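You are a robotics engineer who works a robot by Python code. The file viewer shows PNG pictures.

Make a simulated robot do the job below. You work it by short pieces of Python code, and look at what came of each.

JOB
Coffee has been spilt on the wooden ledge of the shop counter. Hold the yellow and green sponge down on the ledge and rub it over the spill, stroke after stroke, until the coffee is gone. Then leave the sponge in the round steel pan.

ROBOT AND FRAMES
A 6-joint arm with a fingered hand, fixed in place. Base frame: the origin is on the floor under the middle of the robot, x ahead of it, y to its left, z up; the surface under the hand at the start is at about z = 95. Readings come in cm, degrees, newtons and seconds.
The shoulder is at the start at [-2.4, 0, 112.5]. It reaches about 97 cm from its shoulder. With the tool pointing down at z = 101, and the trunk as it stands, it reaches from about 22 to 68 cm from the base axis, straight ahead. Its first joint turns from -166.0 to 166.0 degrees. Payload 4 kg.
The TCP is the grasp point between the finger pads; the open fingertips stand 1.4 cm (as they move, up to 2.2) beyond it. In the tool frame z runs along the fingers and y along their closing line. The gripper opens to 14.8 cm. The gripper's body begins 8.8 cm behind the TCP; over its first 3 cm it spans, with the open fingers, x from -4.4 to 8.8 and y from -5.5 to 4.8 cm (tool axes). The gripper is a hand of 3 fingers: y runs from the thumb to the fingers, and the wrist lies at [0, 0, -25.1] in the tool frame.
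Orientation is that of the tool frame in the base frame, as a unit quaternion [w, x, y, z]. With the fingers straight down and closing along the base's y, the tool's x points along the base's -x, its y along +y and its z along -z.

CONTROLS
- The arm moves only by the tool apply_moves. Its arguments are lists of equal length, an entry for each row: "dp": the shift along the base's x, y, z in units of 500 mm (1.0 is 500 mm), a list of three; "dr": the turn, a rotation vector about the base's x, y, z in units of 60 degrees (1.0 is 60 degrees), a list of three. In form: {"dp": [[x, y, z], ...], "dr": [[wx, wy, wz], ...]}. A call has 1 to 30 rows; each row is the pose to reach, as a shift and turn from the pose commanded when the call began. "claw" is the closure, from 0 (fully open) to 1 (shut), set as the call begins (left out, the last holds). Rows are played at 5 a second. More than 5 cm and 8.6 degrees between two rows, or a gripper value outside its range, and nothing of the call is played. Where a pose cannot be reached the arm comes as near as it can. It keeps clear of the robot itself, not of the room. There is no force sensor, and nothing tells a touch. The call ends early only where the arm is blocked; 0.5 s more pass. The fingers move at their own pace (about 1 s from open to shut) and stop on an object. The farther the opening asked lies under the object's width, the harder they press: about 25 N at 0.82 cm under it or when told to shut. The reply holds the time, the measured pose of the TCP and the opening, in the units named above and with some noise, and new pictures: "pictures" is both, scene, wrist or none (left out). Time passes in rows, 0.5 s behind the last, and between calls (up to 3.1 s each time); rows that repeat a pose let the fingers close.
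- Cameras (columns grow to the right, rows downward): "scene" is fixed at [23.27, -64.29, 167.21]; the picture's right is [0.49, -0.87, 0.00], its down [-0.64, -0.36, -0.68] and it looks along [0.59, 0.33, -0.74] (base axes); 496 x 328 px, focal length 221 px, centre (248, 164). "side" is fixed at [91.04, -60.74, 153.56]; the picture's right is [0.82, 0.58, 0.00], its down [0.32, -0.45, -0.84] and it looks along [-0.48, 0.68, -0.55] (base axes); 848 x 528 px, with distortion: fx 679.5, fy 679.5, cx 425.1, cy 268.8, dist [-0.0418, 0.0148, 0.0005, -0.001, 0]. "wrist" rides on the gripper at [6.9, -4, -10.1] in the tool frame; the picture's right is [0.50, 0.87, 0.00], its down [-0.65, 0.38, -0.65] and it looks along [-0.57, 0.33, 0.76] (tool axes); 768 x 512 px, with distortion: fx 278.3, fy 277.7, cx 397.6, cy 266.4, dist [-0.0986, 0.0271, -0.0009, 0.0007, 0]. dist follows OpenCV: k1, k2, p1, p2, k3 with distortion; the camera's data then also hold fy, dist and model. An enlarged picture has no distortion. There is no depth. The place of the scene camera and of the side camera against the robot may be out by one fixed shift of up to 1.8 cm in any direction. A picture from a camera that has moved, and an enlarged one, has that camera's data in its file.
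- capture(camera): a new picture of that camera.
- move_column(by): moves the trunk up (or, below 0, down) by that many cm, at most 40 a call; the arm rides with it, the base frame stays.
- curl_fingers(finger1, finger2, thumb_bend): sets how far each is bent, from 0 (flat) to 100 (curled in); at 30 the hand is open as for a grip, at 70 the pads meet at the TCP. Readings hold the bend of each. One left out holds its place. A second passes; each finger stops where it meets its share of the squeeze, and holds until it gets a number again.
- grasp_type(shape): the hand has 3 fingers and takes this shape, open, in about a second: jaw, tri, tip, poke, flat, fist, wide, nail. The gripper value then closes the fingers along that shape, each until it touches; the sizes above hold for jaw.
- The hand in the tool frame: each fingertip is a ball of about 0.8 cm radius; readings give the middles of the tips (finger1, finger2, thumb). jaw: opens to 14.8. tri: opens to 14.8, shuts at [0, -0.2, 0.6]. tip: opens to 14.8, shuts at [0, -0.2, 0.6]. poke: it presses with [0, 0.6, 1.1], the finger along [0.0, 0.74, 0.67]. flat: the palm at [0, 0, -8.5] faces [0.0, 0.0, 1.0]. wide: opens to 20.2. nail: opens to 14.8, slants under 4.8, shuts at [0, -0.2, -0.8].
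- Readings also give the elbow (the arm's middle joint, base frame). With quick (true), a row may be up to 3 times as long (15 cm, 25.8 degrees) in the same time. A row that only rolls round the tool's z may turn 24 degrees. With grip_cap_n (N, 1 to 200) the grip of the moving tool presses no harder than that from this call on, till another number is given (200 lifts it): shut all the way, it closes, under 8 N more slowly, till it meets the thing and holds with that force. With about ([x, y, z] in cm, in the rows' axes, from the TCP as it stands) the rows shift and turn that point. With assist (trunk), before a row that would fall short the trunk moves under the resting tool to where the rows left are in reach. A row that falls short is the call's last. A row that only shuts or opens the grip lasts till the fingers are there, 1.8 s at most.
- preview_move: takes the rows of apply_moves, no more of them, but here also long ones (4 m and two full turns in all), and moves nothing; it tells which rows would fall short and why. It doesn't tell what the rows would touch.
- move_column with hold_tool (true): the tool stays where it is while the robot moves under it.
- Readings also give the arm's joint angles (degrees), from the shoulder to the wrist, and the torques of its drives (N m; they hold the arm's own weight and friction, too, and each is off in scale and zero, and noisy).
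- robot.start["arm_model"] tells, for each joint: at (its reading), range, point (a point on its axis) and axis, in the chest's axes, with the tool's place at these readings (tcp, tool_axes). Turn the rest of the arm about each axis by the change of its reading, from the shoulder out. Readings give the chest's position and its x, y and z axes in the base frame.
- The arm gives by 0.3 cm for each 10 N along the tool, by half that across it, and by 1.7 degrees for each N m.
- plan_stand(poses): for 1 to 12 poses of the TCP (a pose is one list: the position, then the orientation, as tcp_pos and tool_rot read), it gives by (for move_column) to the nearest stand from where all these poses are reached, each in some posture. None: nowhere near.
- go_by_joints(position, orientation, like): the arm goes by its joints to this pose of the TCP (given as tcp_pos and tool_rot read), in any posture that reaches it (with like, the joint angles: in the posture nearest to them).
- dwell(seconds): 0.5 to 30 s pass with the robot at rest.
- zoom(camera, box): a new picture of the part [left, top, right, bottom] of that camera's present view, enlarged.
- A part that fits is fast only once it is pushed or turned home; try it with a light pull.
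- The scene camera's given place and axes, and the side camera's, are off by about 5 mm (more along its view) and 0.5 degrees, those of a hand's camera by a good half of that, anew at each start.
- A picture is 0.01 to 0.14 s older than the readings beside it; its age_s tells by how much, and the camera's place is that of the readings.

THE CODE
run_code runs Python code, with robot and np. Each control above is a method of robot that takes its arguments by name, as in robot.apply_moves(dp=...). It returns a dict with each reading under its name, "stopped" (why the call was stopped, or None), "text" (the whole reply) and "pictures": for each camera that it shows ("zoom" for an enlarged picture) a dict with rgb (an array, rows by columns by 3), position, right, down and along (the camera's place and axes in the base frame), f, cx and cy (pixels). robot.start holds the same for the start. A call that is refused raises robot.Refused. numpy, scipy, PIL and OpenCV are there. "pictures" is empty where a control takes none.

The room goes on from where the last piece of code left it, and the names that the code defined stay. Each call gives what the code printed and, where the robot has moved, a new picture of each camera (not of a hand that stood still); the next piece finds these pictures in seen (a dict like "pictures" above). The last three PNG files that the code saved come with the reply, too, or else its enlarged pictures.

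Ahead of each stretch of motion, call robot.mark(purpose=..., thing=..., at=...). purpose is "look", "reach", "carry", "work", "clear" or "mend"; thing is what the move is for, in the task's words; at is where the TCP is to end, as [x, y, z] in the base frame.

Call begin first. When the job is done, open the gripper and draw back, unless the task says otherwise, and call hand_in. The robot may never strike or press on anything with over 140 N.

Request:
begin()

```text
The code runs in /workdir/runs/start0.
time: 0.0
tcp_pos: [40.98, -9.5, 130.24]
tool_rot: [0.0, 0.0, 1.0, 0.001]
width: 14.77
shape: jaw
bend: [30.0, 30.0, 30.0]
fingertips: [[7.11, 4.19, 0.63], [-7.05, 4.11, 0.57], [-0.02, -8.2, 0.63]]
joint angles: [14.3, 2.4, 0.0, 75.7, 1.9, 94.5, -104.1]
joint torques: [-0.53, -11.6, -0.25, -7.9, 0.09, -0.18, -0.04]
elbow: [7.96, -1.17, 148.78]
trunk travel left (down, up): [-27.5, 4.2]
chest position: [-5.45, -0.0, 112.85]
chest axes: [[0.9912, 0.0004, -0.1322], [-0.0004, 1.0, 0.0], [0.1322, 0.0001, 0.9912]]
at 0 s; pictures: scene, wrist, side
```

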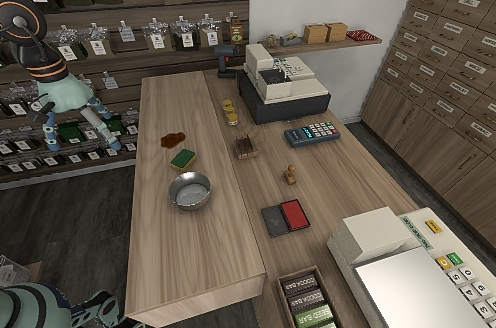

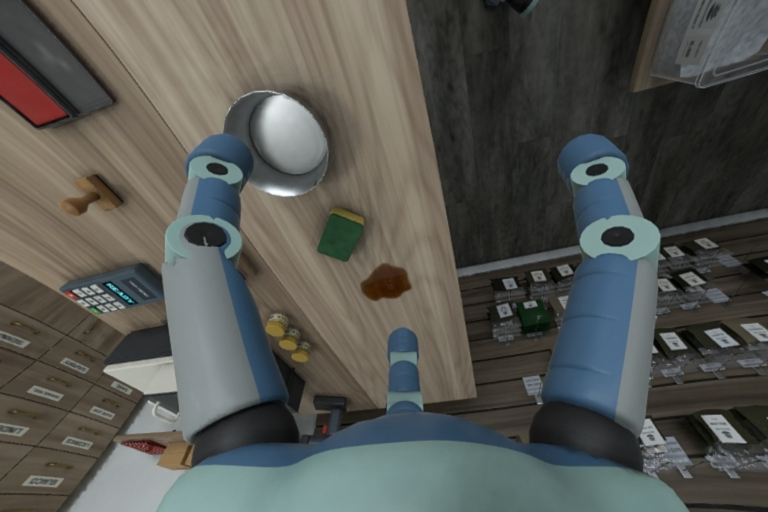

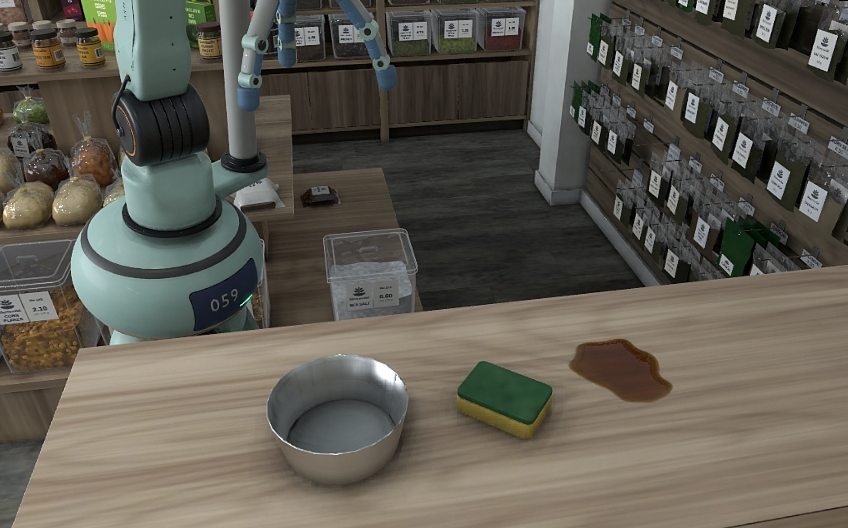

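```python
import json
s=robot.start
print(s.keys())
for k,v in s.items():
    if k not in('pictures',): print(k, v)
for c,p in s['pictures'].items():
    print(c,{k:(v if k!='rgb' else v.shape) for k,v in p.items()})
z1=robot.zoom(camera='side',box=[430,310,700,478])
z2=robot.zoom(camera='wrist',box=[290,190,440,320])
z3=robot.zoom(camera='scene',box=[140,120,230,220])
for z in (z1,z2,z3):
    print({k:(v if k!='rgb' else v.shape) for k,v in z['pictures']['zoom'].items()})
```

```text
dict_keys(['stopped', 'text', 'time', 'tcp_pos', 'tool_rot', 'width', 'shape', 'bend', 'fingertips', 'joint angles', 'joint torques', 'elbow', 'trunk travel left (down, up)', 'chest position', 'chest axes', 'pictures', 'arm_model'])
stopped None
text time: 0.0
tcp_pos: [40.98, -9.5, 130.24]
tool_rot: [0.0, 0.0, 1.0, 0.001]
width: 14.77
shape: jaw
bend: [30.0, 30.0, 30.0]
fingertips: [[7.11, 4.19, 0.63], [-7.05, 4.11, 0.57], [-0.02, -8.2, 0.63]]
joint angles: [14.3, 2.4, 0.0, 75.7, 1.9, 94.5, -104.1]
joint torques: [-0.53, -11.6, -0.25, -7.9, 0.09, -0.18, -0.04]
elbow: [7.96, -1.17, 148.78]
trunk travel left (down, up): [-27.5, 4.2]
chest position: [-5.45, -0.0, 112.85]
chest axes: [[0.9912, 0.0004, -0.1322], [-0.0004, 1.0, 0.0], [0.1322, 0.0001, 0.9912]]
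time 0.0
tcp_pos [40.98, -9.5, 130.24]
tool_rot [0.0, 0.0, 1.0, 0.001]
width 14.77
shape jaw
bend [30.0, 30.0, 30.0]
fingertips [[7.11, 4.19, 0.63], [-7.05, 4.11, 0.57], [-0.02, -8.2, 0.63]]
joint angles [14.3, 2.4, 0.0, 75.7, 1.9, 94.5, -104.1]
joint torques [-0.53, -11.6, -0.25, -7.9, 0.09, -0.18, -0.04]
elbow [7.96, -1.17, 148.78]
trunk travel left (down, up) [-27.5, 4.2]
chest position [-5.45, -0.0, 112.85]
chest axes [[0.9912, 0.0004, -0.1322], [-0.0004, 1.0, 0.0], [0.1322, 0.0001, 0.9912]]
arm_model {'at': [14.31, 2.45, 0.0, 75.68, 1.89, 94.45, -104.07], 'range': [[-164.0, 164.0], [-84.0, 118.0], [0.0, 0.0], [2.0, 147.0], [-164.0, 164.0], [-115.0, 115.0], [-172.0, 172.0]], 'point': [[3.0, 0.0, -16.75], [3.0, 0.0, 0.0], [3.47, -0.12, 11.22], [8.23, -1.33, 37.24], [17.96, -3.82, 43.24], [40.25, -9.5, 48.07], [41.18, -9.5, 41.14]], 'axis': [[0.0, 0.0, -1.0], [0.2472, 0.969, 0.0], [0.0, 0.0, 0.0], [0.2472, 0.969, 0.0], [0.9483, -0.2419, 0.2057], [0.2405, 0.9701, 0.0322], [0.1331, -0.0001, -0.9911]], 'slides': [False, False, False, False, False, False, False], 'tcp': [43.58, -9.5, 23.23], 'tool_axes': [[-0.9911, -0.0005, -0.1331], [-0.0004, 1.0, -0.0002], [0.1331, -0.0001, -0.9911]]}
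scene {'position': array([ 23.27, -64.29, 167.21]), 'right': array([ 0.4872, -0.8733,  0.    ]), 'down': array([-0.6434, -0.3589, -0.6762]), 'along': array([ 0.5905,  0.3295, -0.7367]), 'f': 221.3, 'cx': 248.0, 'cy': 164.0, 'age_s': 0.099, 'rgb': (328, 496, 3)}
wrist {'position': array([ 33.75, -13.46, 140.31]), 'right': array([-5.009e-01,  8.655e-01,  4.000e-04]), 'down': array([0.6541, 0.3783, 0.655 ]), 'along': array([ 0.5668,  0.3284, -0.7556]), 'f': 278.3, 'cx': 397.6, 'cy': 266.4, 'fy': 277.7, 'dist': array([-0.0986,  0.0271, -0.0009,  0.0007,  0.    ]), 'model': 'radial', 'age_s': 0.043, 'rgb': (512, 768, 3)}
side {'position': array([ 91.04, -60.74, 153.56]), 'right': array([0.8159, 0.5781, 0.    ]), 'down': array([ 0.3174, -0.4479, -0.8358]), 'along': array([-0.4832,  0.682 , -0.549 ]), 'f': 679.5, 'cx': 425.1, 'cy': 268.8, 'fy': 679.5, 'dist': array([-0.0418,  0.0148,  0.0005, -0.001 ,  0.    ]), 'model': 'radial', 'age_s': 0.112, 'rgb': (528, 848, 3)}
{'position': array([ 91.04, -60.74, 153.56]), 'right': array([0.8159, 0.5781, 0.    ]), 'down': array([ 0.3174, -0.4479, -0.8358]), 'along': array([-0.4832,  0.682 , -0.549 ]), 'f': 2103.7, 'cx': -14.2, 'cy': -127.6, 'age_s': 0.112, 'rgb': (527, 848, 3)}
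{'position': array([ 33.75, -13.46, 140.31]), 'right': array([-5.009e-01,  8.655e-01,  4.000e-04]), 'down': array([0.6541, 0.3783, 0.655 ]), 'along': array([ 0.5668,  0.3284, -0.7556]), 'f': 1071.7, 'cx': 513.5, 'cy': 300.9, 'age_s': 0.043, 'rgb': (512, 768, 3)}
{'position': array([ 23.27, -64.29, 167.21]), 'right': array([ 0.4872, -0.8733,  0.    ]), 'down': array([-0.6434, -0.3589, -0.6762]), 'along': array([ 0.5905,  0.3295, -0.7367]), 'f': 726.0, 'cx': 454.6, 'cy': 144.3, 'age_s': 0.099, 'rgb': (328, 496, 3)}
at 0 s; pictures: 002_zoom.png, 003_zoom.png, 004_zoom.png
```

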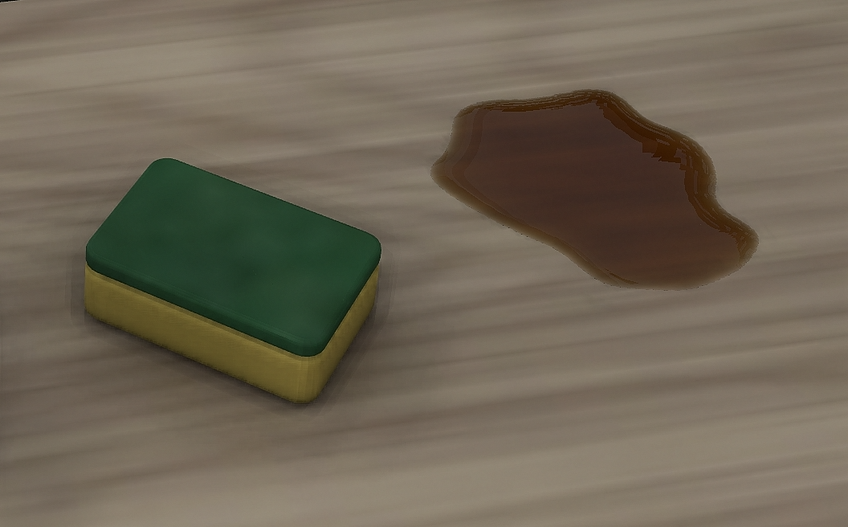

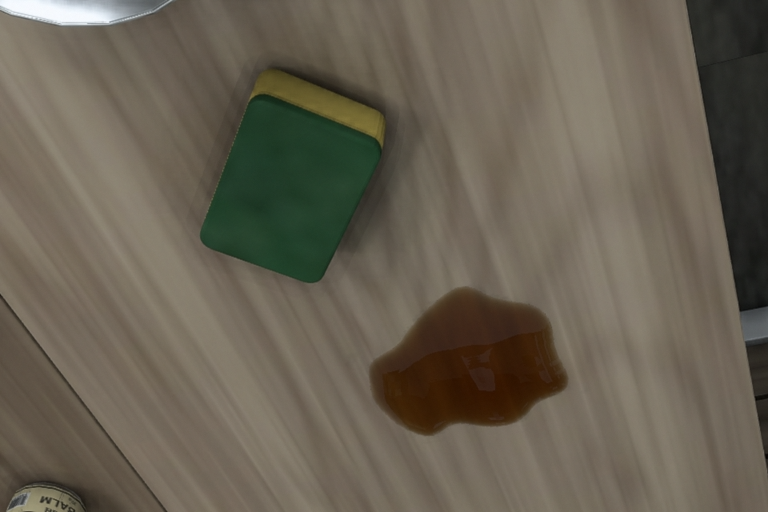

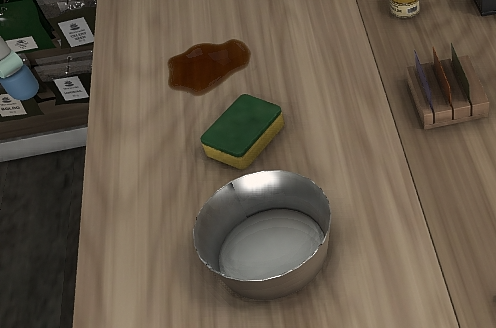

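```python
import cv2
from PIL import Image
from scipy.spatial.transform import Rotation as Rot
def ray(c,u,v):
    if 'dist' in c and c['dist'] is not None:
        K=np.array([[c['f'],0,c['cx']],[0,c.get('fy',c['f']),c['cy']],[0,0,1]])
        x,y=cv2.undistortPoints(np.array([[[u,v]]],float),K,np.array(c['dist'],float))[0,0]
    else:
        x=(u-c['cx'])/c['f'];y=(v-c['cy'])/c.get('fy',c['f'])
    d=np.array(c['along'])+x*np.array(c['right'])+y*np.array(c['down'])
    return np.array(c['position'],float),d/np.linalg.norm(d)
def onz(c,u,v,z):
    o,d=ray(c,u,v);return o+d*(z-o[2])/d[2]
def tri(obs):
    A=np.zeros((3,3));b=np.zeros(3);rs=[ray(*o) for o in obs]
    for o,d in rs:
        M=np.eye(3)-np.outer(d,d);A+=M;b+=M@o
    p=np.linalg.solve(A,b)
    return p,[round(float(np.linalg.norm(np.cross(p-o,d))),2) for o,d in rs]
def proj(c,P):
    P=np.atleast_2d(P)-np.array(c['position'])
    q=np.stack([P@c['right'],P@c['down'],P@c['along']],1)
    K=np.array([[c['f'],0,c['cx']],[0,c.get('fy',c['f']),c['cy']],[0,0,1]])
    d=np.array(c['dist'],float) if 'dist' in c else np.zeros(5)
    return cv2.projectPoints(q,np.zeros(3),np.zeros(3),K,d)[0][:,0]
Zs,Zw,Zc=[z['pictures']['zoom'] for z in (z1,z2,z3)]
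np.set_printoptions(precision=2,suppress=True)
# side: far-left(160,153), right(388,240), near(316,360), left(79,257)
cs={'A':[(Zs,158,153),(Zw,386,141),(Zc,198,140)],'B':[(Zs,388,240),(Zw,319,287),(Zc,245,92)],'C':[(Zs,316,360),(Zw,196,243),(Zc,285,107)],'D':[(Zs,79,257),(Zw,254,91),(Zc,241,160)]}
for k,o in cs.items():
    print(k,tri(o),tri(o[:2]))
def spillmask(im):
    im=im.astype(float);r,g,b=im[...,0],im[...,1],im[...,2]
    return ((r-b)/(r+b+1)>0.27)&((r-g)/(r+g+1)>0.15)
for z in (94,94.5,95,95.5,96):
  for n,Z in (('s',Zs),('w',Zw),('c',Zc)):
    m=spillmask(Z['rgb']).astype(np.uint8)
    m=cv2.morphologyEx(m,cv2.MORPH_CLOSE,np.ones((5,5)))
    cn=max(cv2.findContours(m,cv2.RETR_EXTERNAL,cv2.CHAIN_APPROX_NONE)[0],key=cv2.contourArea)[:,0]
    P=np.array([onz(Z,u,v,z) for u,v in cn])
    M=cv2.moments(P[:,:2].astype(np.float32))
    print(z,n,np.array([M['m10'],M['m01']])/M['m00'],round(M['m00'],1),P.min(0)[:2],P.max(0)[:2])
```

```text
A (array([60.58, -5.55, 99.41]), [0.34, 1.3, 1.52]) (array([59.8 , -5.05, 98.46]), [0.14, 0.14])
B (array([70.23, -4.81, 99.34]), [0.44, 1.35, 1.65]) (array([69.45, -4.24, 98.42]), [0.12, 0.12])
C (array([ 70.78, -11.2 ,  99.03]), [0.57, 1.28, 1.63]) (array([ 70.02, -10.73,  98.08]), [0.03, 0.03])
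D (array([ 61.14, -11.82,  98.93]), [0.43, 1.1, 1.34]) (array([ 60.38, -11.36,  98.23]), [0.04, 0.04])
94 s [73.21  8.76] 98.2 [66.83  3.61] [79.87 14.63]
94 w [74.67  7.07] 90.5 [68.75  2.14] [81.05 12.76]
94 c [78.    9.39] 101.7 [71.64  4.24] [84.73 15.41]
94.5 s [73.36  8.17] 96.5 [67.04  3.07] [79.97 14.  ]
94.5 w [74.23  6.85] 88.5 [68.37  1.97] [80.54 12.47]
94.5 c [77.62  8.88] 100.3 [71.31  3.78] [84.31 14.87]
95 s [73.51  7.59] 94.9 [67.24  2.53] [80.06 13.37]
95 w [73.79  6.63] 86.6 [67.99  1.8 ] [80.03 12.19]
95 c [77.25  8.38] 99.0 [70.98  3.31] [83.89 14.32]
95.5 s [73.66  7.01] 93.3 [67.44  1.99] [80.15 12.74]
95.5 w [73.34  6.41] 84.7 [67.61  1.63] [79.52 11.91]
95.5 c [76.88  7.88] 97.6 [70.65  2.84] [83.47 13.78]
96 s [73.81  6.42] 91.7 [67.65  1.45] [80.25 12.1 ]
96 w [72.9   6.18] 82.8 [67.23  1.47] [79.   11.62]
96 c [76.5   7.37] 96.3 [70.32  2.37] [83.05 13.23]
at 0 s; pictures: none, as the robot has not moved
```

```python
def R_of(q): return Rot.from_quat([q[1],q[2],q[3],q[0]])
def tips(r): return np.array(r['tcp_pos'])+R_of(r['tool_rot']).apply(np.array(r['fingertips']))
T=tips(s);print(T)
za=robot.zoom(camera='side',box=[220,0,420,125])['pictures']['zoom']
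zb=robot.zoom(camera='scene',box=[25,95,135,168])['pictures']['zoom']
for n,z in (('a',za),('b',zb)):
    im=z['rgb'].copy()
    for p,t in zip(proj(z,T),T):
        r=z['f']*0.8/np.dot(t-z['position'],z['along'])
        cv2.circle(im,(int(round(p[0])),int(round(p[1]))),int(round(r)),(255,0,0),1);print(n,p,r)
    if n=='b': im=cv2.resize(im,None,fx=2,fy=2,interpolation=cv2.INTER_CUBIC)
    Image.fromarray(im).save(f'f{n}.png')
im=s['pictures']['wrist']['rgb'].copy()
for p in proj(s['pictures']['wrist'],T): cv2.circle(im,(int(p[0]),int(p[1])),4,(255,0,0),1)
Image.fromarray(im).save('fc.png')
```

```text
[[ 33.87  -5.31 129.62]
 [ 48.03  -5.39 129.68]
 [ 41.   -17.7  129.59]]
a [339.92 301.35] 28.62880723978538
a [740.99 397.7 ] 31.397903286924965
a [190.11 485.2 ] 33.72927292728177
b [139.5  262.15] 14.90240164844844
b [367.91 121.49] 12.899174736023381
b [407.4  259.97] 14.861752216949636
at 0 s; pictures: fa.png, fb.png, fc.png
```

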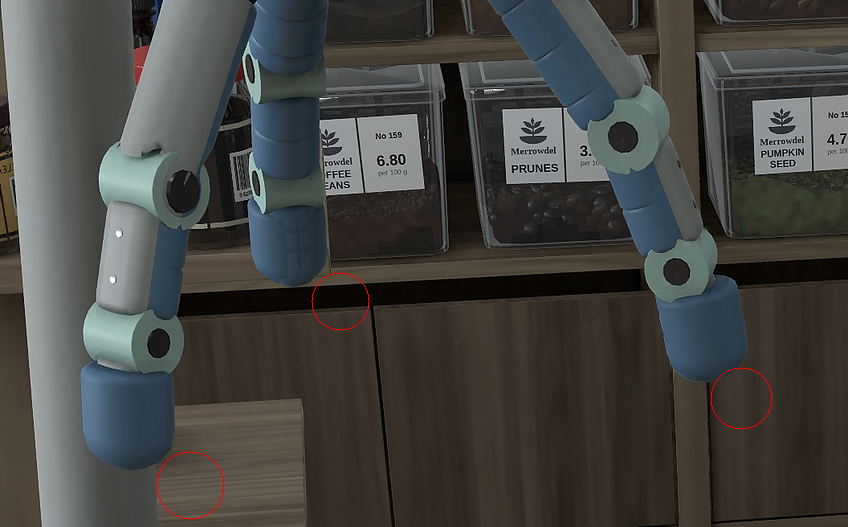

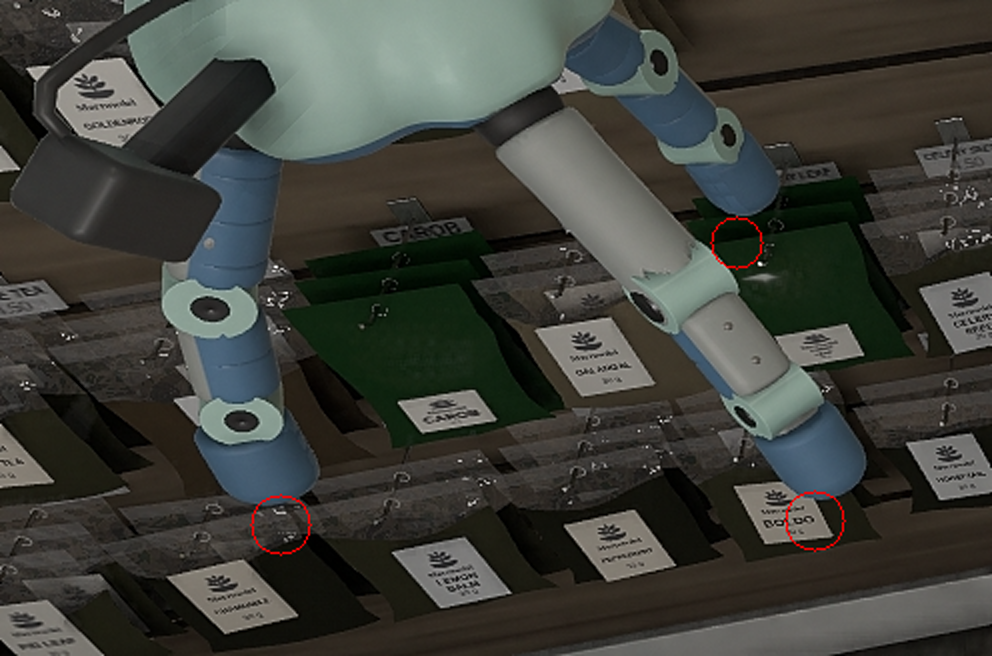

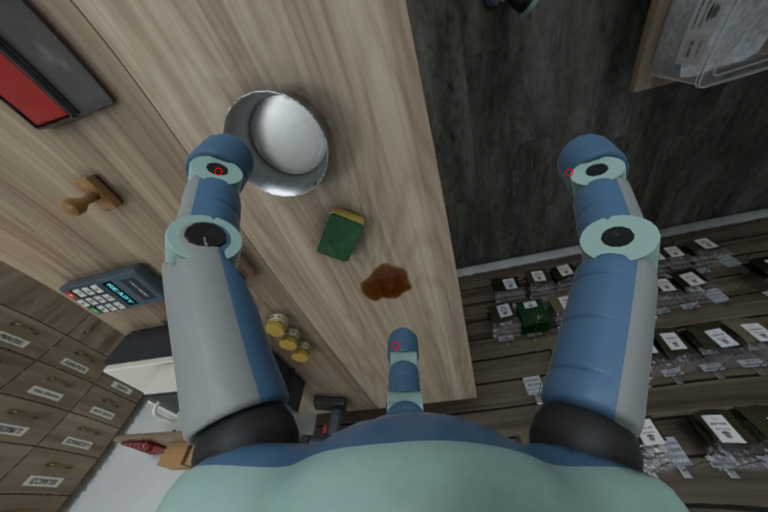

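```python
from scipy.optimize import least_squares
def adj(c,p):
    c2=dict(c);R=Rot.from_rotvec(np.radians(p[3:6]))
    c2['position']=np.array(c['position'])+p[:3]
    for k in('right','down','along'): c2[k]=R.apply(c[k])
    return c2
feat={k:[(n,c,u,v) for n,(c,u,v) in zip('swc',o)] for k,o in cs.items()}
feat['sp1']=[('s',Zs,432,172),('w',Zw,466,287),('c',Zc,172,88)]
feat['sp2']=[('s',Zs,758,240),('w',Zw,427,436),('c',Zc,236,39)]
known=[('s',za,(293,254),T[0]),('s',za,(703,349),T[1]),('s',za,(135,432),T[2]),('c',zb,(275/2,470/2),T[0]),('c',zb,(735/2,188/2),T[1]),('c',zb,(818/2,462/2),T[2])]
names=list(feat)
def res(x):
    sh=x[:3];P={'s':x[3:9].copy(),'c':x[9:15].copy(),'w':x[15:21]}
    r=list(sh/1.2)+list(P['s'][:3]/0.5)+list(P['s'][3:]/0.4)+list(P['c'][:3]/0.5)+list(P['c'][3:]/0.4)+list(P['w'][:3]/0.25)+list(P['w'][3:]/0.25)
    P['s'][:3]+=sh;P['c'][:3]+=sh
    X=x[21:].reshape(-1,3)
    for k,Xk in zip(names,X):
        for n,c,u,v in feat[k]:
            o,d=ray(adj(c,P[n]),u,v);r+=list(np.cross(Xk-o,d)/(0.15 if len(k)==1 else 0.5))
    for n,c,(u,v),Xk in known:
        o,d=ray(adj(c,P[n]),u,v);r+=list(np.cross(Xk-o,d)/0.25)
    r+=list((X[:4,2]-X[:4,2].mean())/0.1)+[(X[4,2]-X[5,2])/0.1]
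    return np.array(r)
x0=np.r_[np.zeros(21),np.array([tri([o[1:] for o in feat[k]])[0] for k in names]).ravel()]
sol=least_squares(res,x0);x=sol.x
print(sol.cost,x[:3],x[3:9],x[9:15],x[15:21]);print(x[21:].reshape(-1,3))
def qd(yaw,tilt=0):
    R=Rot.from_euler('y',-tilt,degrees=True)*Rot.from_euler('z',yaw,degrees=True)*Rot.from_quat([0,1,0,0])
    q=R.as_quat();return [q[3],q[0],q[1],q[2]]
for xs in (74,77,80):
    print(xs,robot.plan_stand(poses=[[64,-8,98]+qd(-86),[xs,14,98]+qd(-86),[xs,0,98]+qd(-86),[62,-23,108]+qd(-86),[xs,7,104]+qd(-86)])['text'])
```

```text
24.634114639777916 [ 0.17  0.99 -1.49] [ 0.18 -0.01  0.05 -0.02 -0.04 -0.07] [-0.15  0.18 -0.3  -0.21  0.63  0.14] [ 0.2  -0.01  0.2   0.04 -0.23 -0.05]
[[ 60.81  -4.89  97.85]
 [ 70.46  -4.19  97.87]
 [ 70.92 -10.74  97.82]
 [ 61.27 -11.37  97.75]
 [ 68.24   4.64  95.26]
 [ 80.85   7.04  95.24]]
74 by: None
77 by: None
80 by: None
at 0 s; pictures: scene, wrist, side
```

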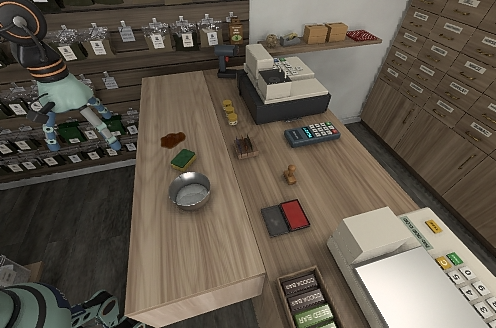

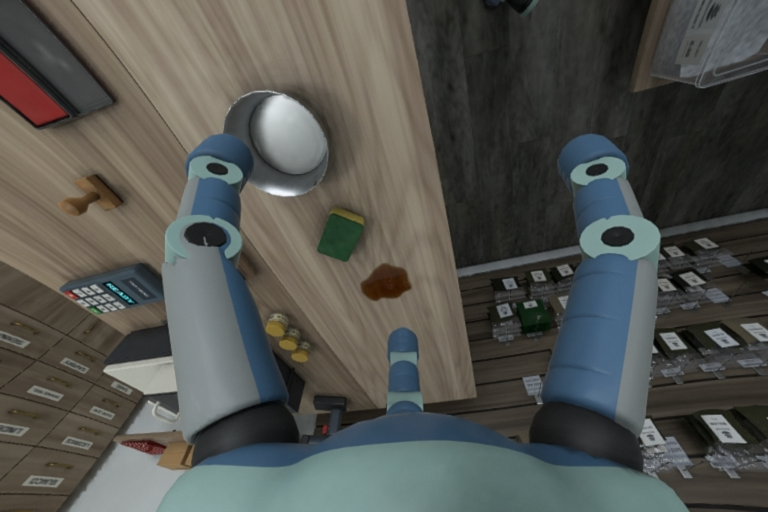

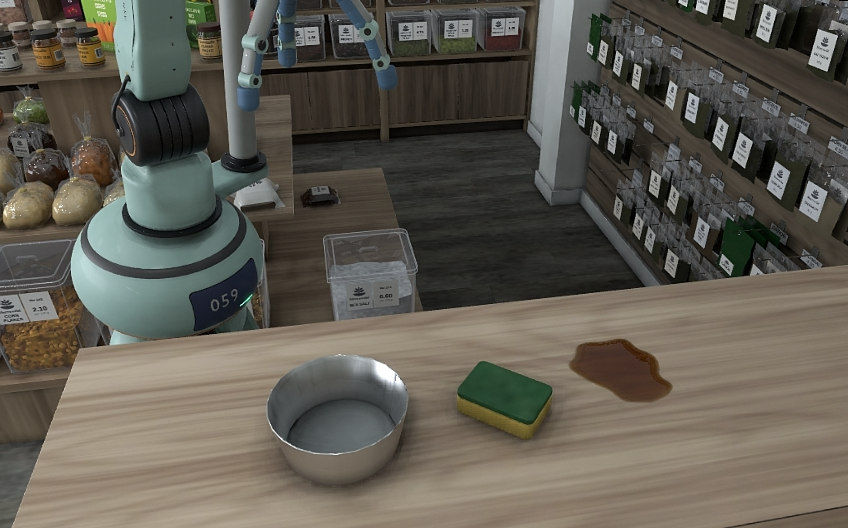

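```python
PS=x[3:9].copy();PS[:3]+=x[:3];PC=x[9:15].copy();PC[:3]+=x[:3];PW=x[15:21].copy()
for tilt in (0,10,15,20,25,30,35,40):
    out=[]
    for xs in (66,69,72,75,78,81):
        r=robot.plan_stand(poses=[[xs,8,98]+qd(-86,tilt)])
        out.append((xs,r.get('by')))
    print(tilt,out)
print(r)
```

```text
0 [(66, None), (69, None), (72, None), (75, None), (78, None), (81, None)]
10 [(66, 0.0), (69, 0.0), (72, None), (75, None), (78, None), (81, None)]
15 [(66, 0.0), (69, 0.0), (72, None), (75, None), (78, None), (81, None)]
20 [(66, 0.0), (69, 0.0), (72, 0.0), (75, None), (78, None), (81, None)]
25 [(66, 0.0), (69, 0.0), (72, 0.0), (75, 0.0), (78, None), (81, None)]
30 [(66, 0.0), (69, 0.0), (72, 0.0), (75, 0.0), (78, 0.0), (81, None)]
35 [(66, 0.0), (69, 0.0), (72, 0.0), (75, 0.0), (78, 0.0), (81, None)]
40 [(66, 0.0), (69, 0.0), (72, 0.0), (75, 0.0), (78, 0.0), (81, 0.0)]
{'stopped': None, 'text': 'by: 0.0', 'by': 0.0, 'pictures': {}}
at 0 s; pictures: scene, wrist, side
```

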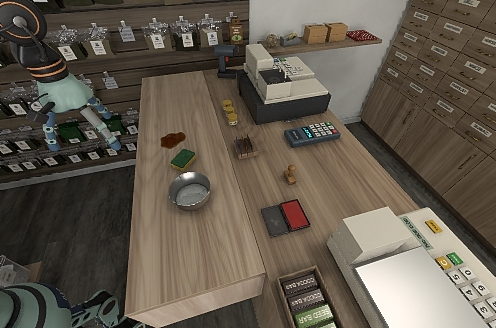

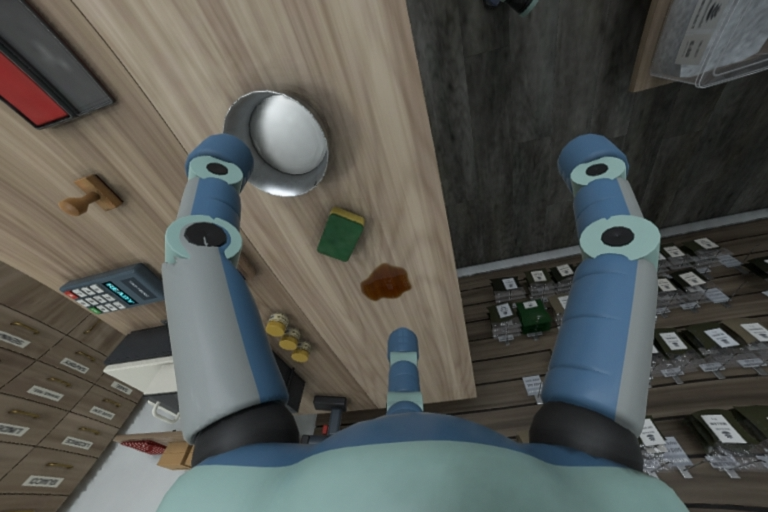

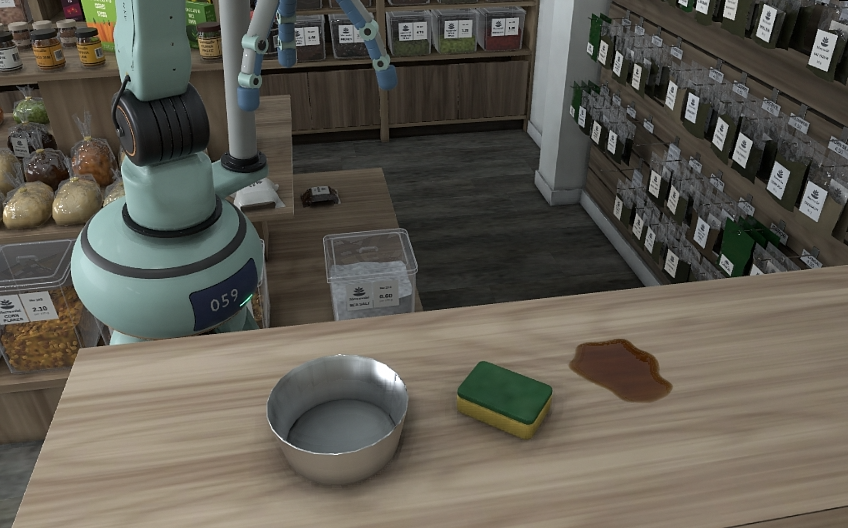

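```python
R0=Rot.from_quat([0,1,0,0])
def Rh(head,tilt):
    # finger2 points along 'head' (deg from +x); hand leans so that the fingers point forward along head
    return Rot.from_euler('z',head,degrees=True)*Rot.from_euler('y',-tilt,degrees=True)*Rot.from_euler('z',-30,degrees=True)*R0
cmd={'p':np.array([41.0,-9.5,130.25]),'R':R0}
def rows(poses):
    dp=[((np.array(p)-cmd['p'])/50).tolist() for p,R in poses]
    dr=[(np.degrees((R*cmd['R'].inv()).as_rotvec())/60).tolist() for p,R in poses]
    return dp,dr
def prev(poses):
    dp,dr=rows(poses);return robot.preview_move(dp=dp,dr=dr)
print(Rh(0,25).apply([[7.1,4.1,.6],[-7.1,4.1,.6],[0,-8.2,.6],[6.9,-4,-10.1]]))
for tilt in (20,24,28,32):
    ps=[((xx,7,98.8),Rh(5,tilt)) for xx in np.arange(70,84,0.5)]
    r=prev(ps);print(tilt,r['text'][:700]);print()
print(r.keys())
```

```text
[[ -3.46   7.1   -2.28]
 [  7.68   0.     2.92]
 [ -3.46  -7.1   -2.28]
 [-11.5   -0.01   5.78]]
20 would fall short: row 18, 19, 20, 21, 22, 23, 24, 25, 26, 27, 28 (row 18: the arm is stretched; short by 0.8 cm and 0.0 degrees; no clear posture reaches the last pose from here; with assist the robot looks for a place from which the rows are in reach)
fingertips at the last pose, as now bent (base frame): [[79.1, 13.8, 96.8], [91.2, 7.7, 101.0], [80.3, -0.4, 96.8]]

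24 would fall short: row 21, 22, 23, 24, 25, 26, 27, 28 (row 21: the arm is stretched; short by 0.6 cm and 0.0 degrees; no clear posture reaches the last pose from here; it does with the tool turned by [10.0, -28.0, 3.0] degrees about the base axes; with assist the robot looks for a place from which the rows are in reach)
fingertips at the last pose, as now bent (base frame): [[79.2, 13.8, 96.5], [91.1, 7.7, 101.5], [80.5, -0.4, 96.5]]

28 would fall short: row 24, 25, 26, 27, 28 (row 24: the arm is stretched; short by 0.4 cm and 0.0 degrees; no clear posture reaches the last pose from here; it does with the tool turned by [9.0, -28.0, 4.0] degrees about the base axes; with assist the robot looks for a place from which the rows are in reach)
fingertips at the last pose, as now bent (base frame): [[79.4, 13.8, 96.3], [90.8, 7.7, 102.1], [80.6, -0.4, 96.3]]

32 would fall short: row 28 (row 28: the arm is stretched; short by 0.7 cm and 0.0 degrees; no clear posture reaches the last pose from here; it does with the tool turned by [9.0, -28.0, 4.0] degrees about the base axes; with assist the robot looks for a place from which the rows are in reach)
fingertips at the last pose, as now bent (base frame): [[79.6, 13.8, 96.1], [90.6, 7.6, 102.6], [80.8, -0.4, 96.1]]

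dict_keys(['stopped', 'text', 'would fall short', 'fingertips at the last pose, as now bent (base frame)', 'pictures'])
at 0 s; pictures: scene, wrist, side
```

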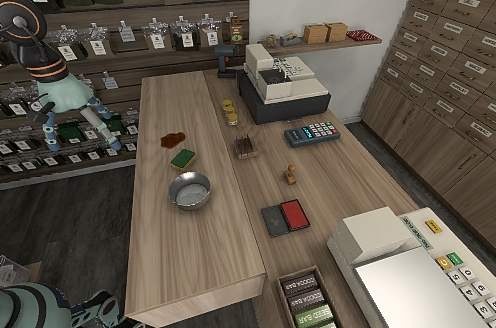

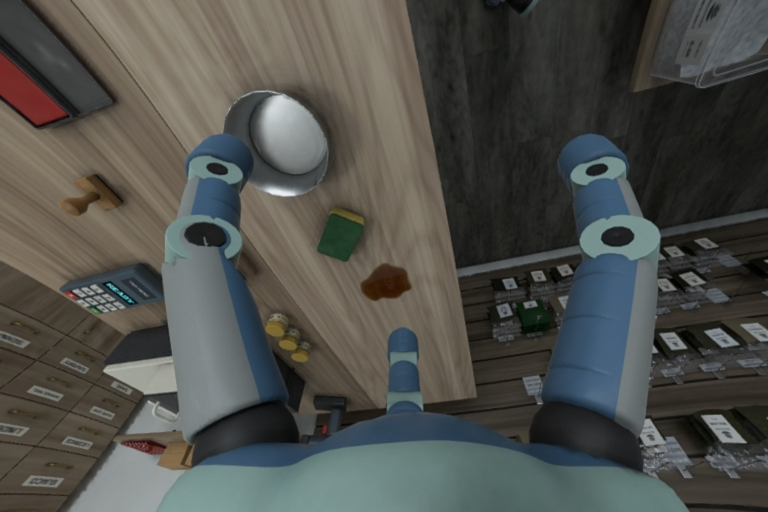

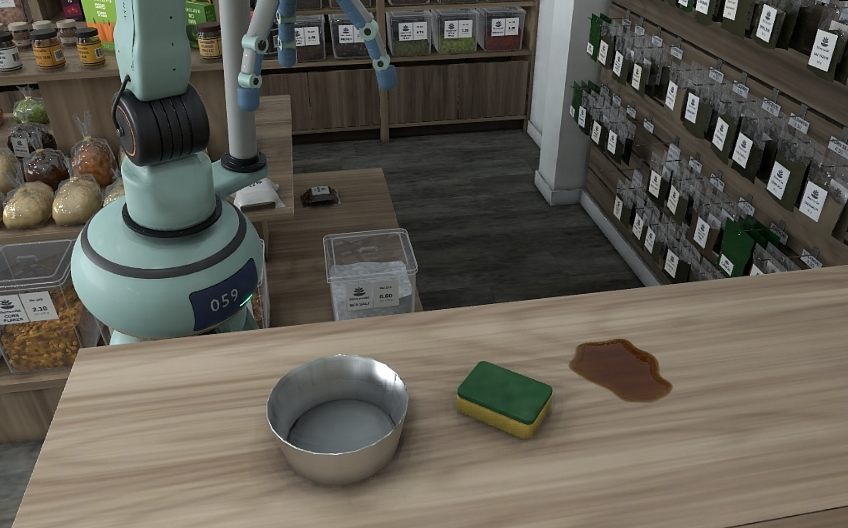

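```python
zp1=robot.zoom(camera='side',box=[220,340,460,490])['pictures']['zoom']
zp2=robot.zoom(camera='wrist',box=[190,80,370,200])['pictures']['zoom']
zp3=robot.zoom(camera='scene',box=[150,163,232,217])['pictures']['zoom']
```

```text
at 0 s; pictures: 065_zoom.png, 066_zoom.png, 067_zoom.png
```

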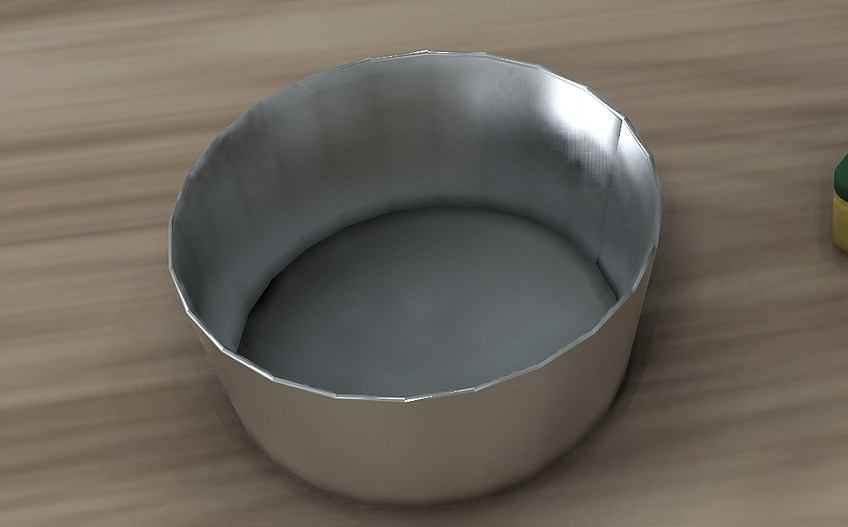

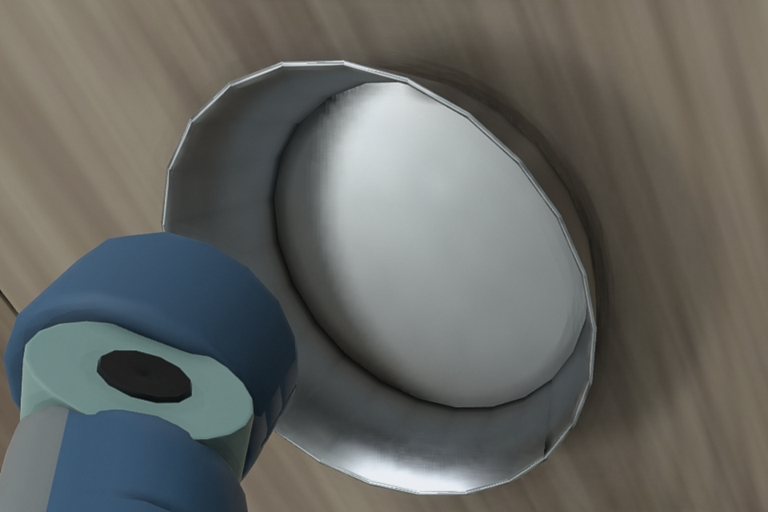

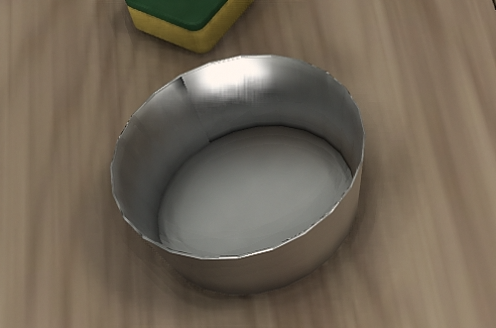

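```python
A1,A2,A3=adj(zp1,PS),adj(zp2,PW),adj(zp3,PC)
rim=[(A1,[(427,51),(541,66),(624,118),(661,200),(633,292),(545,363),(407,400),(274,379),(187,310),(170,220),(218,138),(312,76)]),
(A2,[(163,226),(167,172),(190,122),(281,63),(344,63),(409,81),(520,162),(585,275),(595,330),(575,424),(510,480),(417,492),(323,462)]),
(A3,[(273,56),(329,74),(361,120),(355,176),(307,232),(238,257),(163,247),(113,195),(121,135),(181,76)])]
def fitc(sets,x0):
    def r(p): return np.concatenate([[np.hypot(*(onz(c,u,v,p[2])[:2]-p[:2]))-p[3] for u,v in pts] for c,pts in sets])
    so=least_squares(r,x0);return so.x,np.abs(so.fun).max()
print('rim',fitc(rim,[60,-23,101,8]))
fl=[(A1,[(440,206),(540,224),(597,262),(617,298),(340,232),(275,276),(240,345)]),(A2,[(274,200),(296,128),(350,88),(290,280),(360,368),(455,407),(530,395),(578,335)]),(A3,[(270,125),(330,145),(210,142),(165,190),(159,220)])]
print('floor',fitc(fl,[60,-23,95.3,6.5]))
print('seam top',tri([(A1,624,118),(A2,546,456),(A3,181,76)]))
W0=adj(s['pictures']['wrist'],PW);S0=adj(s['pictures']['side'],PS);C0=adj(s['pictures']['scene'],PC)
print('ledge near edge',[onz(W0,u,v,95) for u,v in((408,5),(455,260),(476,398))],[onz(S0,u,v,95) for u,v in((80,348),(847,266))])
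print('ledge far edge',[onz(C0,u,v,95) for u,v in((203,71),(265,273))])
print('sponge bottom corner',onz(adj(Zs,PS),303,407,95),onz(adj(Zs,PS),80,312,95),onz(adj(Zw,PW),264,66,95),onz(adj(Zw,PW),388,114,95))
```

```text
rim (array([ 53.5 , -22.14, 100.85,   7.41]), np.float64(0.23586228202658432))
floor (array([ 53.58, -22.15,  95.16,   6.1 ]), np.float64(0.1882301827242765))
seam top (array([ 56.17, -15.28, 100.89]), [0.03, 0.05, 0.06])
ledge near edge [array([ 30.45, -14.08,  95.  ]), array([60.69, 16.08, 95.  ]), array([112.28,  67.02,  95.  ])] [array([ 15.31, -30.32,  95.  ]), array([94.74, 49.99, 95.  ])]
ledge far edge [array([138.06,  36.88,  95.  ]), array([ 42.9 , -57.71,  95.  ])]
sponge bottom corner [ 70.53 -10.63  95.  ] [ 61.49 -11.3   95.  ] [ 61.53 -11.23  95.  ] [60.96 -5.01 95.  ]
at 0 s; pictures: none, as the robot has not moved
```

```python
from scipy.spatial.transform import Slerp
def go(poses,**kw):
    dp,dr=rows(poses)
    r=robot.apply_moves(dp=dp,dr=dr,**kw)
    cmd['p']=np.array(poses[-1][0],float);cmd['R']=poses[-1][1]
    print(r['text']);print('cmd',cmd['p'],'err',np.array(r['tcp_pos'])-cmd['p'],np.degrees((R_of(r['tool_rot'])*cmd['R'].inv()).as_rotvec()))
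    return r
def ease(n): 
    t=np.arange(1,n+1)/n;return 0.35*t+0.65*(3*t*t-2*t**3)
def bez(ctrl,t):
    P=np.array(ctrl,float)
    while len(P)>1:P=(1-t)*P[:-1]+t*P[1:]
    return P[0]
def curve(ctrl,R1,n,p0=None,Ra=None):
    p0=cmd['p'] if p0 is None else p0;Ra=cmd['R'] if Ra is None else Ra
    sl=Slerp([0,1],Rot.concatenate([Ra,R1]))
    return [(bez([p0]+list(ctrl),t),sl(min(t,1))) for t in ease(n)]
TILT=26;HEAD=4.0
RG=Rh(HEAD,TILT)
fw=np.array([np.cos(np.radians(HEAD)),np.sin(np.radians(HEAD)),0])
SP=np.array([65.87,-7.8,95.0])
rr=4.6
pinch_tool=np.array([rr*0.866/2,(rr*0.5-rr)/2,1.4])
print(RG.apply(pinch_tool))
G=SP-0.6*fw+[0,0,1.6]-RG.apply(pinch_tool)
PRE=G+np.array([-2,-0.14,6.5])
print(G,PRE)
ps=curve([[57,-8.4,119],PRE],RG,11)
print(prev(ps)['text'])
robot.mark(purpose='reach',thing='yellow and green sponge',at=G.tolist())
r=go(ps,claw=0.27)
```

```text
[-1.45 -0.1  -2.27]
[66.72 -7.74 98.87] [ 64.72  -7.88 105.37]
every row is in reach
fingertips at the last pose, as now bent (base frame): [[60.7, -1.0, 103.0], [72.2, -7.3, 108.4], [61.7, -15.2, 103.0]]
time: 2.7
tcp_pos: [64.75, -7.98, 105.33]
tool_rot: [0.215, 0.219, 0.949, 0.065]
width: 10.44
shape: jaw
bend: [41.0, 41.0, 42.0]
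fingertips: [[5.29, 3.03, 0.38], [-5.3, 3.13, 0.44], [-0.01, -6.15, 0.59]]
joint angles: [9.2, 27.6, 0.0, 83.3, 11.3, 36.6, -80.5]
joint torques: [0.02, -18.83, -0.28, -8.45, 0.21, -0.49, -0.03]
elbow: [21.94, -3.27, 140.98]
joints allow a turn about the tool's z of: [250.0, -90.0]
trunk travel left (down, up): [-27.5, 4.2]
chest position: [-5.46, 0.01, 112.85]
chest axes: [[0.9912, 0.0, -0.1321], [0.0, 1.0, -0.0001], [0.1321, 0.0001, 0.9912]]
cmd [ 64.72  -7.88 105.37] err [ 0.03 -0.1  -0.04] [-0.08  0.02 -0.01]
at 3 s; pictures: scene, wrist, side
```

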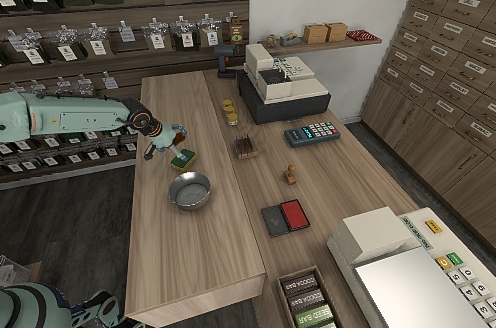

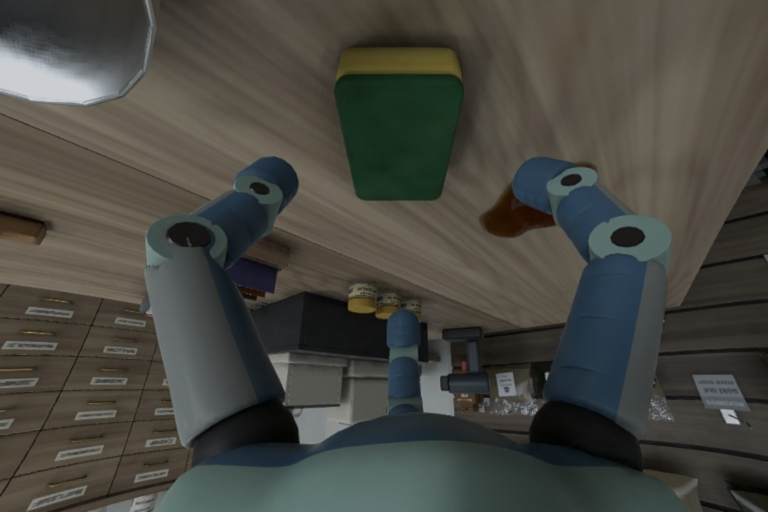

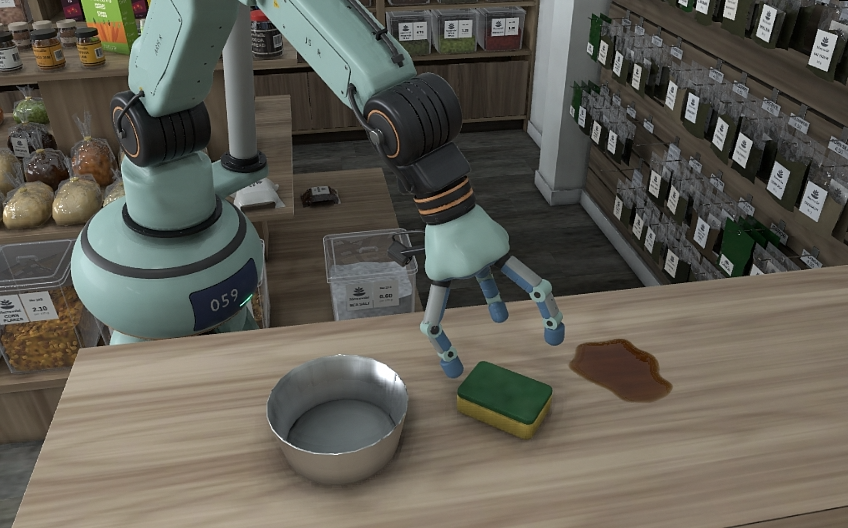

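```python
zw=robot.zoom(camera='wrist',box=[270,35,530,210]);print(zw['text'])
zw=zw['pictures']['zoom']
zs=robot.zoom(camera='side',box=[400,280,640,450])['pictures']['zoom']
print({k:v for k,v in zw.items() if k!='rgb'})
```

```text
2.65 times; it has an f, cx and cy of its own
{'position': array([ 53.14,  -8.71, 111.08]), 'right': array([-0.07,  1.  , -0.  ]), 'down': array([0.39, 0.03, 0.92]), 'along': array([ 0.92,  0.06, -0.39]), 'f': 737.9, 'cx': 377.8, 'cy': 662.3, 'age_s': 0.036}
at 3 s; pictures: 071_zoom.png, 072_zoom.png
```

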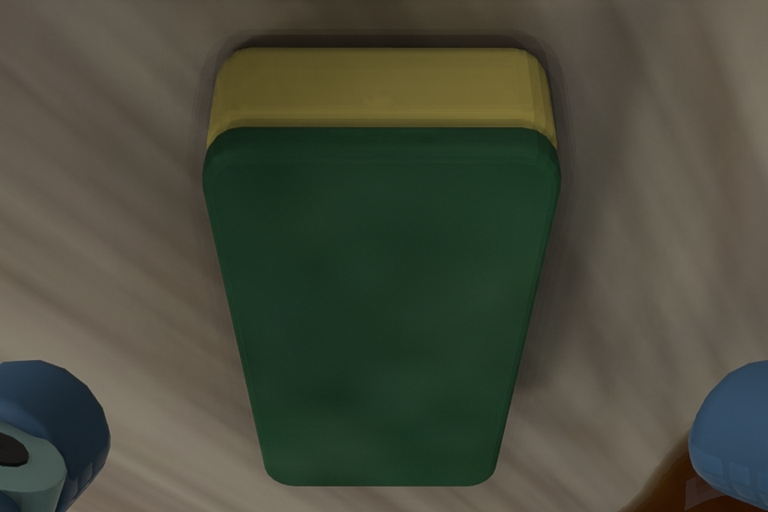

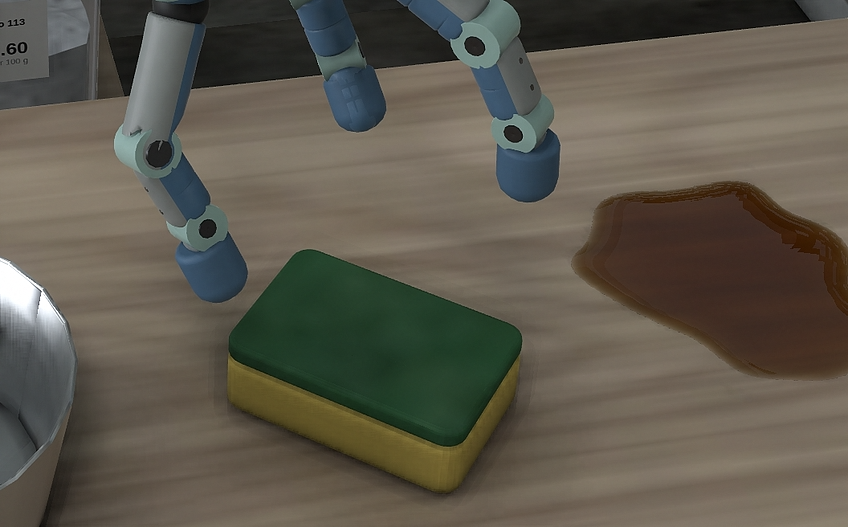

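```python
c2={'D':(197,158),'A':(566,158),'C':(268,486),'B':(492,486)}
for k,uv in c2.items():
    print(k,tri([(zw,*uv),cs[k][1]]),tri([(zw,*uv),(adj(Zs,PS),*cs[k][0][1:])]),onz(zw,*uv,97.8))
print(onz(zw,380,47,95.1),onz(zw,380,127,97.2))
Zs2=adj(zs,PS)
T2=tips(r);print(T2,proj(Zs2,T2))
print('thick',[onz(Zs2,444,494,95)],[onz(Zs2,452,446,z) for z in (97,97.2,97.4)])
```

```text
D (array([ 61.14, -11.27,  97.96]), [0.47, 0.47]) (array([ 61.57, -11.38,  97.98]), [0.14, 0.14]) [ 61.8  -11.32  97.8 ]
A (array([60.38, -5.09, 98.35]), [0.54, 0.54]) (array([61.01, -5.05, 98.23]), [0.09, 0.09]) [61.35 -4.84 97.8 ]
C (array([ 69.22, -10.64,  99.16]), [0.16, 0.16]) (array([ 70.97, -10.79,  97.88]), [0.13, 0.13]) [ 71.22 -10.71  97.8 ]
B (array([68.39, -4.67, 99.56]), [0.09, 0.09]) (array([70.38, -4.25, 98.08]), [0.01, 0.01]) [70.75 -4.15 97.8 ]
[61.27 -8.13 95.1 ] [61.42 -8.12 97.2 ]
[[ 61.8   -2.91 103.64]
 [ 70.46  -7.52 107.63]
 [ 62.63 -13.47 103.46]] [[355.72 112.31]
 [517.78 176.36]
 [222.31 276.72]]
thick [array([ 70.46, -10.53,  95.  ])] [array([ 70.36, -10.09,  97.  ]), array([ 70.44, -10.27,  97.2 ]), array([ 70.51, -10.45,  97.4 ])]
at 3 s; pictures: none, as the robot has not moved
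```

```python
SP=np.array([66.1,-7.85,95.0])
pinch_tool=np.array([rr*0.866/2,(rr*0.5-rr)/2,0.55])
G=SP-0.6*fw+[0,0,1.75]-RG.apply(pinch_tool);print(G)
robot.mark(purpose='reach',thing='yellow and green sponge',at=G.tolist())
r=go(curve([G+[-0.6,-0.04,2.5],G],RG,6))
r=go([(G,RG)],claw=0.56)
zs=robot.zoom(camera='side',box=[400,300,640,460])['pictures']['zoom']
print(tips(r))
```

```text
[67.32 -7.76 98.25]
time: 4.3
tcp_pos: [67.22, -7.78, 98.21]
tool_rot: [0.215, 0.219, 0.95, 0.065]
width: 10.44
shape: jaw
bend: [41.0, 41.0, 42.0]
fingertips: [[5.29, 3.03, 0.38], [-5.3, 3.13, 0.44], [-0.01, -6.15, 0.59]]
joint angles: [8.5, 36.0, 0.0, 80.9, 12.5, 30.6, -81.6]
joint torques: [-0.59, -21.08, -0.1, -7.69, 0.27, -0.65, -0.07]
elbow: [25.52, -3.65, 136.98]
joints allow a turn about the tool's z of: [250.0, -90.0]
trunk travel left (down, up): [-27.5, 4.2]
chest position: [-5.44, -0.0, 112.85]
chest axes: [[0.9912, 0.0, -0.1323], [0.0, 1.0, 0.0], [0.1323, 0.0, 0.9912]]
cmd [67.32 -7.76 98.25] err [-0.1  -0.02 -0.04] [-0.09  0.05  0.02]
time: 5.7
tcp_pos: [67.2, -7.79, 98.25]
tool_rot: [0.215, 0.219, 0.95, 0.065]
width: 6.2
shape: jaw
bend: [55.0, 57.0, 52.0]
fingertips: [[3.08, 1.9, 0.47], [-2.92, 1.73, 0.53], [-0.02, -4.04, 0.52]]
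joint angles: [8.5, 35.9, 0.0, 81.0, 12.5, 30.6, -81.6]
joint torques: [-0.58, -20.34, 0.02, -7.66, 0.13, -0.57, -0.04]
elbow: [25.52, -3.65, 136.98]
joints allow a turn about the tool's z of: [250.0, -90.0]
trunk travel left (down, up): [-27.5, 4.2]
chest position: [-5.44, -0.0, 112.85]
chest axes: [[0.9912, 0.0, -0.1322], [0.0, 1.0, 0.0], [0.1322, 0.0, 0.9912]]
cmd [67.32 -7.76 98.25] err [-0.12 -0.03 -0.  ] [-0.09  0.05  0.02]
[[ 65.64  -4.71  97.07]
 [ 70.47  -7.52  99.26]
 [ 65.88 -11.4   96.91]]
at 6 s; pictures: scene, wrist, side, 075_zoom.png
```

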